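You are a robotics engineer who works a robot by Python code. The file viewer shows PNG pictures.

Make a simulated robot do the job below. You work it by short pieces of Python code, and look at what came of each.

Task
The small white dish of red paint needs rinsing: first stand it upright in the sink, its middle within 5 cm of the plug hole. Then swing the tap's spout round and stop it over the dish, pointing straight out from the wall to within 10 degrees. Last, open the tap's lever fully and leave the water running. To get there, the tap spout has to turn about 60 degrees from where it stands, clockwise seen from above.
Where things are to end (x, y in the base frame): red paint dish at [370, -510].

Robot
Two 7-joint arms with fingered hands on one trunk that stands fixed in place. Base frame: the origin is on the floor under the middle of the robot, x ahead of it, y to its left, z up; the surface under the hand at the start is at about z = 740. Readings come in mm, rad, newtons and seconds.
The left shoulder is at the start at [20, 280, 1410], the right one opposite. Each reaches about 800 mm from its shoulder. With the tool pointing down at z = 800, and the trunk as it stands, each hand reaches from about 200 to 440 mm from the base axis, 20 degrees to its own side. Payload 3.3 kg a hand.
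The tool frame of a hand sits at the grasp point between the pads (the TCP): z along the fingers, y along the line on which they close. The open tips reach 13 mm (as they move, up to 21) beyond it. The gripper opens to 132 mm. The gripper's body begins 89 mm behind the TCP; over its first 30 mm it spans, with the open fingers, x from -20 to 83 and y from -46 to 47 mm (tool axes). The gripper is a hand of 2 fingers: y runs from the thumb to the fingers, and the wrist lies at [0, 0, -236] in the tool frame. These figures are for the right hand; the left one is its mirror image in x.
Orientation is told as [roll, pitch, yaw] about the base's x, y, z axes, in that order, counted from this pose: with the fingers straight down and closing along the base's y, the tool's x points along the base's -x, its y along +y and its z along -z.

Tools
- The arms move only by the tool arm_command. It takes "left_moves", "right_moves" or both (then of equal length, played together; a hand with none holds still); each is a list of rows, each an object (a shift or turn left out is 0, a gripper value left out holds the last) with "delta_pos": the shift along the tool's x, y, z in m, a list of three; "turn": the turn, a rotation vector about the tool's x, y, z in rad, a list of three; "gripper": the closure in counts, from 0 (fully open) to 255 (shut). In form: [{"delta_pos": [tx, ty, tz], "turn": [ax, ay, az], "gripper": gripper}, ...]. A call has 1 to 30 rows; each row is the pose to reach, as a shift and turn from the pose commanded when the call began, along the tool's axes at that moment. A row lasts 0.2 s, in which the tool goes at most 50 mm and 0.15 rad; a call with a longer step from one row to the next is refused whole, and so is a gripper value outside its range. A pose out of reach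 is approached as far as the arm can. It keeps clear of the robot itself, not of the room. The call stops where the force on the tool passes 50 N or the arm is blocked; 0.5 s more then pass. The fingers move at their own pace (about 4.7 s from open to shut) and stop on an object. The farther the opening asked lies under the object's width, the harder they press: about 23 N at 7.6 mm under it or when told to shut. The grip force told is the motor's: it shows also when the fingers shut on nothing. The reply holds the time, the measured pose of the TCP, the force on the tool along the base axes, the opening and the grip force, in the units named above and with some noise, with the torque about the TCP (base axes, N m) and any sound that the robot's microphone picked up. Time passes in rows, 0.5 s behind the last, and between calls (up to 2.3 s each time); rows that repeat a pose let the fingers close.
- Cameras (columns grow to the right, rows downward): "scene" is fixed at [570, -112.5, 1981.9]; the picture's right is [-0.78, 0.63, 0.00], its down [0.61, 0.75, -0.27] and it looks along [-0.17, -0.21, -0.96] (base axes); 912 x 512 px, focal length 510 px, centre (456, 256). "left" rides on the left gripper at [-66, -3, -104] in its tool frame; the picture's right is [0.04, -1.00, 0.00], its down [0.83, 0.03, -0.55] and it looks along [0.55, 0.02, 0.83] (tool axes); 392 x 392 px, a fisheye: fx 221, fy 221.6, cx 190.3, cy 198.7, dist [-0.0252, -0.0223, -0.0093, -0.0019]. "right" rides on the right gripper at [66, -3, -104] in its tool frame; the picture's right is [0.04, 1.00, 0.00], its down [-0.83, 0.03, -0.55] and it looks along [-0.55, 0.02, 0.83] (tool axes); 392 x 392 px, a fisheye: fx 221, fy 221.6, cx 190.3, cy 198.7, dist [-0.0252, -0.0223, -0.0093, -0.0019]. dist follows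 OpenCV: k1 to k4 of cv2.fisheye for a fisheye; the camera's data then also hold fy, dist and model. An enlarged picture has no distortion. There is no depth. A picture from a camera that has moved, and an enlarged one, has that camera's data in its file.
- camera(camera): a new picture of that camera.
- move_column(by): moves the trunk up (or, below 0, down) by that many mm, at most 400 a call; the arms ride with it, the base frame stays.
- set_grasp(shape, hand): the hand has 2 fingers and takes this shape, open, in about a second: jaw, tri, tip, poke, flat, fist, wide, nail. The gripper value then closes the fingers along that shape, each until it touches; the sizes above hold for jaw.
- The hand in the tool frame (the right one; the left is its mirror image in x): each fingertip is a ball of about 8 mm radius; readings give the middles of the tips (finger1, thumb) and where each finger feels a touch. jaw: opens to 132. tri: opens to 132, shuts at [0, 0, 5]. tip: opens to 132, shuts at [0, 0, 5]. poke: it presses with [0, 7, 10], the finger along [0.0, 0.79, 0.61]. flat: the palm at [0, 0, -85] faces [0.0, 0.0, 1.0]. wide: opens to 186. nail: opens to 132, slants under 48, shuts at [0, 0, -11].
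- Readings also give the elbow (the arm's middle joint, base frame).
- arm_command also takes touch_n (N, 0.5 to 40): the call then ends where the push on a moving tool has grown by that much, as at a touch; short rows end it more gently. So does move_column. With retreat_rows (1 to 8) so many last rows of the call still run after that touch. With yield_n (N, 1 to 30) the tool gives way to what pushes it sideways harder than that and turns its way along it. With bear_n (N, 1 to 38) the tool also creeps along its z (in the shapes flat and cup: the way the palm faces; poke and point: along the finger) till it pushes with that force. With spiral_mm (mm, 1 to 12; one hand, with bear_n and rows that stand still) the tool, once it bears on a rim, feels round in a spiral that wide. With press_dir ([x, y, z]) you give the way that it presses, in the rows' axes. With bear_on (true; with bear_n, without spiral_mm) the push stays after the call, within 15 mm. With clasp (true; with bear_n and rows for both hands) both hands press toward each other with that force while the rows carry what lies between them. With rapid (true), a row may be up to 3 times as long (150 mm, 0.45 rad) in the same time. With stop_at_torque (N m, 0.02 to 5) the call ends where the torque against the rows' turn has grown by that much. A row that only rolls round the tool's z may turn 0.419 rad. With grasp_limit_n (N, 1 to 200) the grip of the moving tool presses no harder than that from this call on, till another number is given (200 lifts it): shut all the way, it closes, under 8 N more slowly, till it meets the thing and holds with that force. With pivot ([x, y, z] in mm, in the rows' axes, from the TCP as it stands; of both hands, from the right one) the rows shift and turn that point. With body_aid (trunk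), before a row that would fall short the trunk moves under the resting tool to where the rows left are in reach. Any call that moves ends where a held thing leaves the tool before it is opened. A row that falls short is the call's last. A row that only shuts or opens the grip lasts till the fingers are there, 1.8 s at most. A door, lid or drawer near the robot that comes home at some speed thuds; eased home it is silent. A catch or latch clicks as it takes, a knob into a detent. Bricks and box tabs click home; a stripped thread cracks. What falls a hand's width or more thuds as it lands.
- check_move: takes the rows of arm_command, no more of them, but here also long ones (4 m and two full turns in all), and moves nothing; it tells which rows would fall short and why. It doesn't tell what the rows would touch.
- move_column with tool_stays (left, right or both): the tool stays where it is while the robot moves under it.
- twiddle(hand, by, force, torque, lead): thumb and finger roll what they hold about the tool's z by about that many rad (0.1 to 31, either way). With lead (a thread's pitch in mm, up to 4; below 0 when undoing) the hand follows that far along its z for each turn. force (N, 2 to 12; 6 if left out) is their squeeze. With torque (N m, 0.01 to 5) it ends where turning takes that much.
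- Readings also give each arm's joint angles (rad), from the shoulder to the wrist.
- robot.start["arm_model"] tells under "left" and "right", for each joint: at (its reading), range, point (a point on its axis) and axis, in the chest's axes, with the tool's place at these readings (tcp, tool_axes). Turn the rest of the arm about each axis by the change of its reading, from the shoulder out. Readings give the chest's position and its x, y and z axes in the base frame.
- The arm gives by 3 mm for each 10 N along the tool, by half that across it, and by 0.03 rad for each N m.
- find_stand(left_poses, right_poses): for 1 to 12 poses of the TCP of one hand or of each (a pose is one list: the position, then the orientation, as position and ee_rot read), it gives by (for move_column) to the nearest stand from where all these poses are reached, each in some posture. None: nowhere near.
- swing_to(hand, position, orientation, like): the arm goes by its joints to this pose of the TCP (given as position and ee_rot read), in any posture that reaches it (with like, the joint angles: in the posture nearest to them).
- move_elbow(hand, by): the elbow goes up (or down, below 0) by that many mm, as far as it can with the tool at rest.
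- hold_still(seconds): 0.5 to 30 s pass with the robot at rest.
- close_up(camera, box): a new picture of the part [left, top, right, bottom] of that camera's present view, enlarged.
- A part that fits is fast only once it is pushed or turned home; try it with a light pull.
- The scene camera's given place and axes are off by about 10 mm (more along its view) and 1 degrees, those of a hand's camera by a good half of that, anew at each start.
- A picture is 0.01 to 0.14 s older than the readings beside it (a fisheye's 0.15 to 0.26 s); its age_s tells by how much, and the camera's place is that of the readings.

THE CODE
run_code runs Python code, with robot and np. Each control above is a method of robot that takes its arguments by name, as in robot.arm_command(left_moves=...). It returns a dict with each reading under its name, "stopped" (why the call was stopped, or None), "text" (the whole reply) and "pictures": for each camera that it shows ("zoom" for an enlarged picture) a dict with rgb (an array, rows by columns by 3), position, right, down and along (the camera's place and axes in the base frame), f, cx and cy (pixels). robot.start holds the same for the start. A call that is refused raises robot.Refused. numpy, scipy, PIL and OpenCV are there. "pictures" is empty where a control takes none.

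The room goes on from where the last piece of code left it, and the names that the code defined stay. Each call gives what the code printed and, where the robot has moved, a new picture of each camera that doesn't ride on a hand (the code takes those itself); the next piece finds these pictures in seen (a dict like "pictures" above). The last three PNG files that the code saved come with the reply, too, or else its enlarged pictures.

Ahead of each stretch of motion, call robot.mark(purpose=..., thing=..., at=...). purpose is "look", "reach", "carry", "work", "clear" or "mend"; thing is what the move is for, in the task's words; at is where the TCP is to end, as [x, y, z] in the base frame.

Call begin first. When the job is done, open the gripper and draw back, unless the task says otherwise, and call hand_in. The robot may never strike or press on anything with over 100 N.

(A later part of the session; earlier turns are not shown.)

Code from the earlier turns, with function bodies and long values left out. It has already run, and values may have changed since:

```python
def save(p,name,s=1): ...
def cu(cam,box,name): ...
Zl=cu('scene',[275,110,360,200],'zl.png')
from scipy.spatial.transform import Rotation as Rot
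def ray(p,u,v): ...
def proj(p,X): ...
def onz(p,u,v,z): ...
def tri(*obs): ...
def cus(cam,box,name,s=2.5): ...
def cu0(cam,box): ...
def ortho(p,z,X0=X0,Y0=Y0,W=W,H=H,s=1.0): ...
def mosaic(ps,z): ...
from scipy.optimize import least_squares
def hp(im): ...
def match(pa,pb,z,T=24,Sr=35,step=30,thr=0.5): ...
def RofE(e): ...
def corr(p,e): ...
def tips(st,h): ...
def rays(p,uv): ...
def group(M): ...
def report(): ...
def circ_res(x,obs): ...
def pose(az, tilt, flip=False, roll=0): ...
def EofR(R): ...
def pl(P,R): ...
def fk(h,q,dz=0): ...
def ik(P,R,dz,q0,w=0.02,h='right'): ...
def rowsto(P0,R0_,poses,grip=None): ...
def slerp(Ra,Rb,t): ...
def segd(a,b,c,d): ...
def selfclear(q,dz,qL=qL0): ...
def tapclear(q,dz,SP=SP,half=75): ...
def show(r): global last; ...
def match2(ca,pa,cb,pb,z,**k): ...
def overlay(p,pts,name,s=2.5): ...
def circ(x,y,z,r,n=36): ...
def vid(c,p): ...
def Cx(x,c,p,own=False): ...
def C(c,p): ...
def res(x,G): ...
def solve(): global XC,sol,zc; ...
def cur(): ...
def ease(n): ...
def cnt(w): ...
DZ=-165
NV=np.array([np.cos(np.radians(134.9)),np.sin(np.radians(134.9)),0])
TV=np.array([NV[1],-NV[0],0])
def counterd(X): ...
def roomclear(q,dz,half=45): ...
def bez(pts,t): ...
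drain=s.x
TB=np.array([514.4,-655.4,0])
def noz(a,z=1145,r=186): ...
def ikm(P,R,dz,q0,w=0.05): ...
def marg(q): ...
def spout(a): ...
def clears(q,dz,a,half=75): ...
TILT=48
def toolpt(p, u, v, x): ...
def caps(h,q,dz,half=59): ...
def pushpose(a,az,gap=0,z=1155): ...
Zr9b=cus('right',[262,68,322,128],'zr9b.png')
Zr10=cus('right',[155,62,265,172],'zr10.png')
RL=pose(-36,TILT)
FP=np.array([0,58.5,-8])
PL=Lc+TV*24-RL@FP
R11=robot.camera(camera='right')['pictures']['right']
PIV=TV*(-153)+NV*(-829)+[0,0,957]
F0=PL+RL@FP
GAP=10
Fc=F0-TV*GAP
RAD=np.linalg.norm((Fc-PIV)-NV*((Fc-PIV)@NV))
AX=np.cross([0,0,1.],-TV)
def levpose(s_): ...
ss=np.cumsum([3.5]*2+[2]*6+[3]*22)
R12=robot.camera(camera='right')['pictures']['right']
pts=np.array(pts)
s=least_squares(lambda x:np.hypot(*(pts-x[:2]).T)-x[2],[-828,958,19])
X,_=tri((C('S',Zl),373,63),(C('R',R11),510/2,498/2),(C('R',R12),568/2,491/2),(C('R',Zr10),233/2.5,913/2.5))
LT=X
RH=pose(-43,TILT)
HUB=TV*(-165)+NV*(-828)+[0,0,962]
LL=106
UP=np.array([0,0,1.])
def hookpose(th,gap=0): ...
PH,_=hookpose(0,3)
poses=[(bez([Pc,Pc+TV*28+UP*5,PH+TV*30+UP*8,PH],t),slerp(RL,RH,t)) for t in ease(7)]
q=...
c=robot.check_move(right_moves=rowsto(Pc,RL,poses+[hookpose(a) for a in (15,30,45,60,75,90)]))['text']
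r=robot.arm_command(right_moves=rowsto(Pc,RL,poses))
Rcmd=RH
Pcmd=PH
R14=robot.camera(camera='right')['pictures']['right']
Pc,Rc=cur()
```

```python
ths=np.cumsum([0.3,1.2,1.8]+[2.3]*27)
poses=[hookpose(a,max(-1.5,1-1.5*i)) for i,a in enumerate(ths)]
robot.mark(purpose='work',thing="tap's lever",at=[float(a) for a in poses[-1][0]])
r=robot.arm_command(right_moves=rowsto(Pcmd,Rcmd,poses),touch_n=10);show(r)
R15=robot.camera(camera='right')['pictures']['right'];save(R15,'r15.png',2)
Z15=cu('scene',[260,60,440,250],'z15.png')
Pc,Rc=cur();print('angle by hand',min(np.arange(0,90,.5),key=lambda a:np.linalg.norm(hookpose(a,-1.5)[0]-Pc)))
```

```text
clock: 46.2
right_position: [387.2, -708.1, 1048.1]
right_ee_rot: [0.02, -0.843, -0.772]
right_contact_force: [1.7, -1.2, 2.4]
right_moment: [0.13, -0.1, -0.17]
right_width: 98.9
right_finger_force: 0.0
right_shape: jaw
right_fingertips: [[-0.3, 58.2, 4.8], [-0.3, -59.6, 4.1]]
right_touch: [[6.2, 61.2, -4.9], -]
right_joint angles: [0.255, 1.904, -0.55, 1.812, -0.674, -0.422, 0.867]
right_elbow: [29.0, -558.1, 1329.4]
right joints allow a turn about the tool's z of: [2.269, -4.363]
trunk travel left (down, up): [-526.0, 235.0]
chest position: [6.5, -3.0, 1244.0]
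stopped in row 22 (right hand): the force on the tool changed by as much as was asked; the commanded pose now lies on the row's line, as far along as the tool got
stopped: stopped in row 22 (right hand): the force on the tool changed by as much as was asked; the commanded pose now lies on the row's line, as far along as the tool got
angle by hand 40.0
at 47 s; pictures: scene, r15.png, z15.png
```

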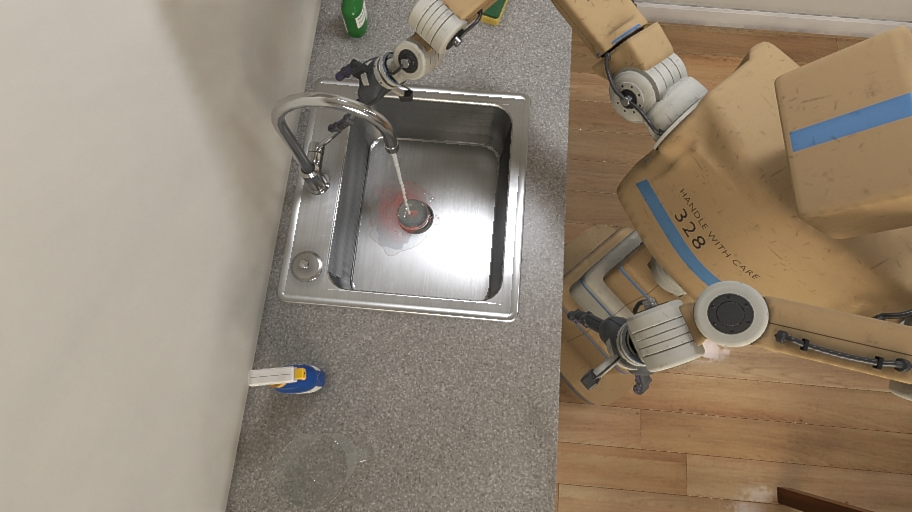

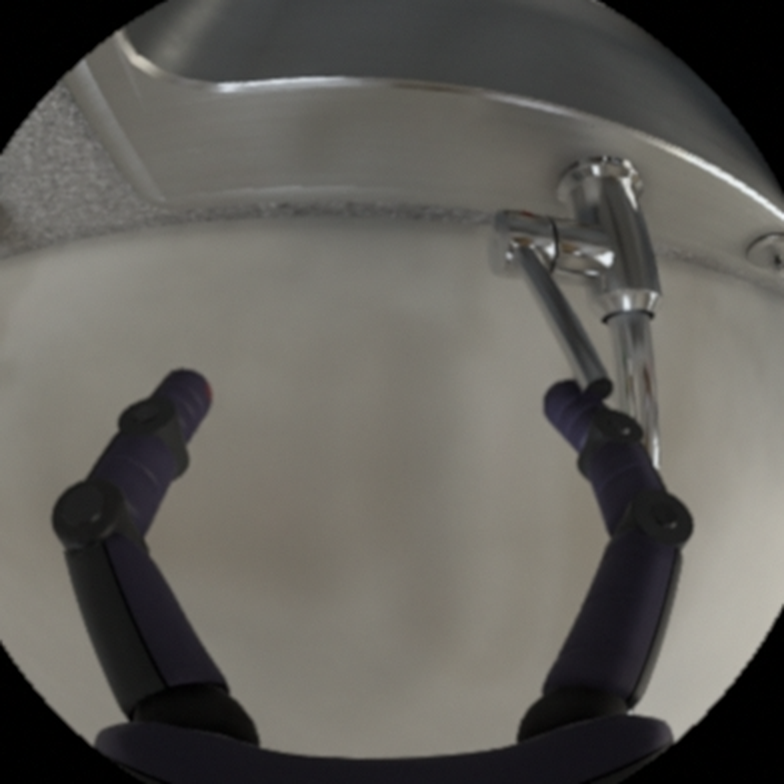

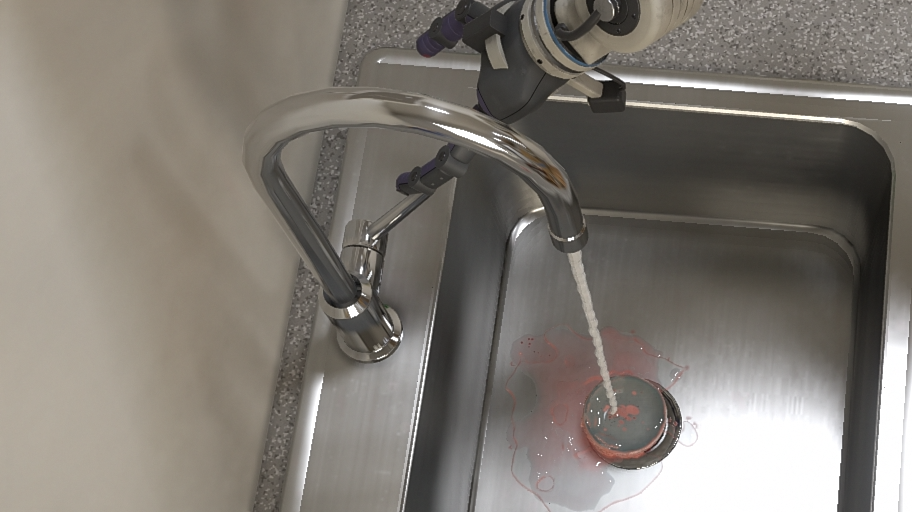

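```python
Pc,Rc=cur();PE=TV*(-300)+NV*(-670)+[0,0,1130]
poses=[(bez([Pc,Pc-Rc[:,0]*35-Rc[:,2]*15,Pc+UP*70-TV*50+NV*30,PE],t),Rc) for t in ease(9)]
q=np.array(last['right_joint angles'])
for P,R in poses:
    q,e=ikm(P,R,DZ,q,w=0.3);cl=clears(q,DZ,135,75);print(P.round(),q.round(2),round(e,2),cl);assert min(cl.values())>25
rows=rowsto(Pc,Rc,poses,[cnt(100)]*3+[0]*6)
c=robot.check_move(right_moves=rows)['text'];print(c);assert c.startswith('every row')
robot.mark(purpose='clear',thing="tap's lever",at=[float(a) for a in PE])
r=robot.arm_command(right_moves=rows);show(r)
R16=robot.camera(camera='right')['pictures']['right'];save(R16,'r16.png',2)
Z16=cu('scene',[240,50,440,250],'z16.png')
Z17=cu('scene',[275,110,360,200],'z17.png')
```

```text
[ 388. -709. 1052.] [ 0.23  1.87 -0.52  1.77 -0.69 -0.41  0.84] 0.0 {'arm': 71, 'f1': 48, 'th': 182, 'room': 120, 'bottle': 159, 'wall': 100}
[ 387. -711. 1062.] [ 0.24  1.89 -0.51  1.76 -0.71 -0.39  0.84] 0.0 {'arm': 73, 'f1': 49, 'th': 184, 'room': 130, 'bottle': 157, 'wall': 99}
[ 380. -714. 1075.] [ 0.28  1.93 -0.54  1.78 -0.72 -0.35  0.85] 0.0 {'arm': 80, 'f1': 56, 'th': 191, 'room': 144, 'bottle': 151, 'wall': 102}
[ 364. -714. 1091.] [ 0.36  2.   -0.62  1.82 -0.7  -0.31  0.87] 0.0 {'arm': 91, 'f1': 72, 'th': 198, 'room': 159, 'bottle': 141, 'wall': 113}
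[ 341. -712. 1105.] [ 0.47  2.09 -0.73  1.9  -0.68 -0.28  0.88] 0.0 {'arm': 106, 'f1': 95, 'th': 207, 'room': 173, 'bottle': 130, 'wall': 131}
[ 313. -707. 1117.] [ 0.58  2.18 -0.83  1.99 -0.67 -0.26  0.89] 0.0 {'arm': 120, 'f1': 102, 'th': 217, 'room': 185, 'bottle': 123, 'wall': 155}
[ 287. -698. 1124.] [ 0.69  2.26 -0.91  2.07 -0.68 -0.24  0.88] 0.0 {'arm': 135, 'f1': 104, 'th': 227, 'room': 193, 'bottle': 125, 'wall': 179}
[ 268. -690. 1129.] [ 0.78  2.31 -0.95  2.14 -0.7  -0.24  0.87] 0.0 {'arm': 146, 'f1': 105, 'th': 234, 'room': 197, 'bottle': 130, 'wall': 198}
[ 260. -686. 1130.] [ 0.83  2.32 -0.96  2.16 -0.74 -0.24  0.86] 0.0 {'arm': 150, 'f1': 105, 'th': 237, 'room': 198, 'bottle': 133, 'wall': 206}
every row is in reach
right fingertips at the last pose, as now bent (base frame): [[303.0, -645.0, 1127.0], [223.0, -731.0, 1127.0]]
clock: 52.0
right_position: [261.0, -685.4, 1128.4]
right_ee_rot: [0.004, -0.836, -0.75]
right_contact_force: [-0.6, -0.1, 0.6]
right_moment: [0.02, 0.0, -0.02]
right_width: 132.2
right_finger_force: 0.1
right_shape: jaw
right_fingertips: [[0.4, 73.8, 4.6], [-0.1, -75.7, 5.1]]
right_joint angles: [0.714, 2.402, -0.967, 2.19, -0.602, -0.211, 0.895]
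right_elbow: [-91.0, -493.5, 1406.9]
right joints allow a turn about the tool's z of: [2.094, -3.84]
trunk travel left (down, up): [-526.0, 235.0]
chest position: [5.7, -2.4, 1242.8]
stopped: None
at 53 s; pictures: scene, r16.png, z16.png, z17.png
```

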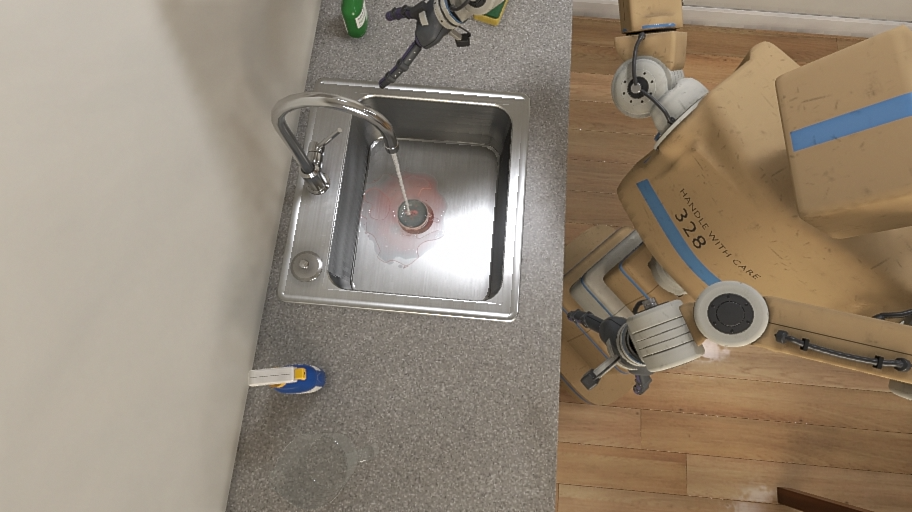

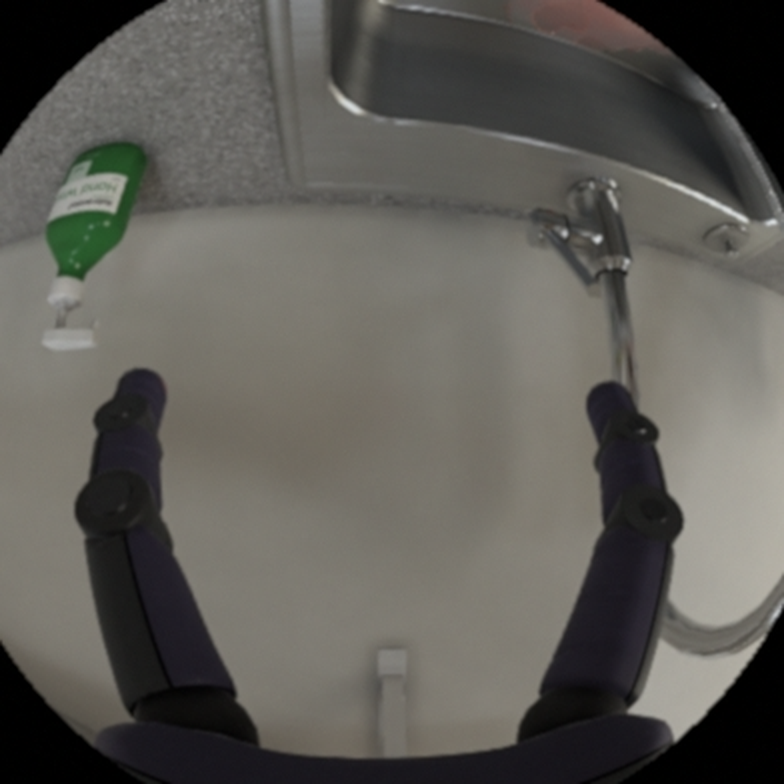

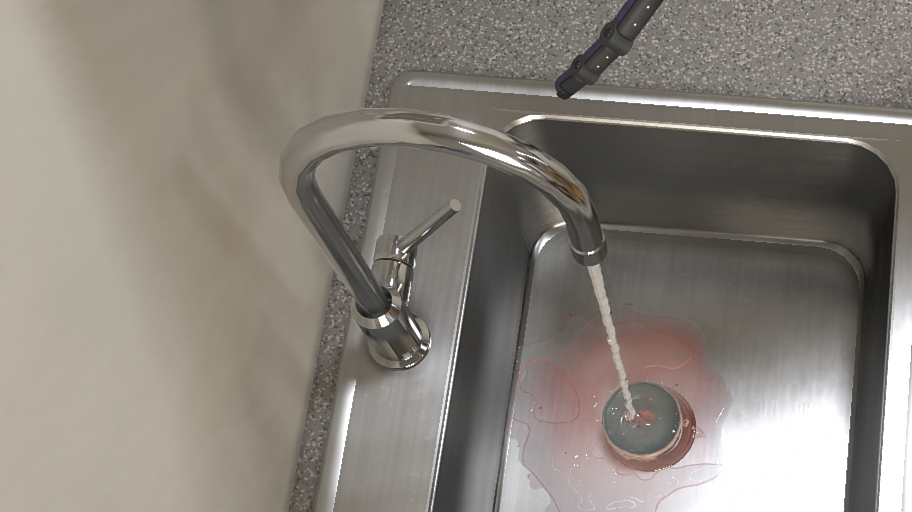

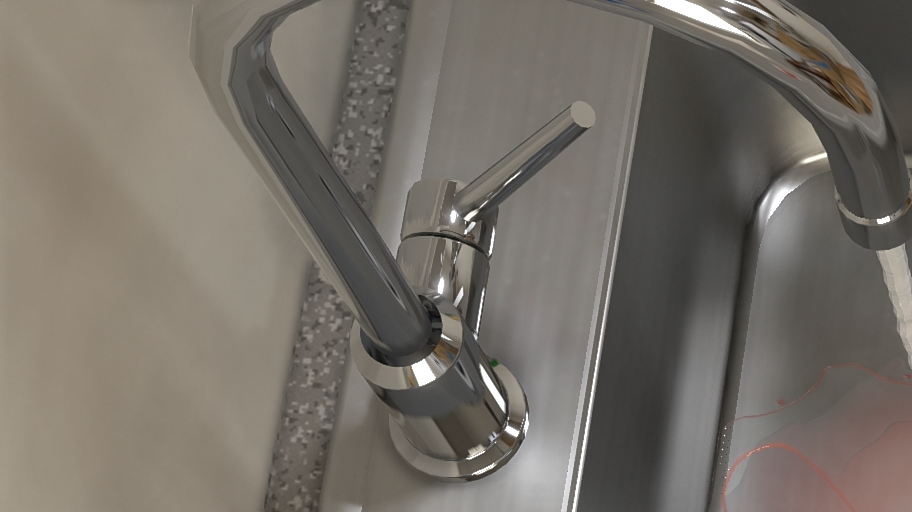

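```python
def ang(p,u,v):
    A=np.arange(-5,90,.1);P=np.array([HUB+LL*(np.sin(np.radians(a))*NV+np.cos(np.radians(a))*UP) for a in A])
    e=np.linalg.norm(proj(p,P)-[u,v],axis=1);return round(A[e.argmin()],1),round(e.min(),1)
print('lever at start',ang(C('S',Zl),373,63),'at the stop',ang(C('R',R15),599/2,388/2),'now',ang(C('S',Z17),583,114))
X=onz(C('S',Z16),591,254,1115.2);v=X-TB;print('spout',np.degrees(np.arctan2(v[1],v[0])))
X=onz(C('S',Z16),642,420,765);print('dish',X,np.linalg.norm(X[:2]-drain[:2]))
```

```text
lever at start (np.float64(-0.2), np.float64(0.6)) at the stop (np.float64(39.6), np.float64(1.5)) now (np.float64(39.4), np.float64(0.5))
spout 134.76694575091122
dish [ 374.153 -515.114  765.   ] 5.944740767631197
at 53 s; pictures: none, as the robot has not moved
```

Request:
hand_in()

```text
Handed in.
```

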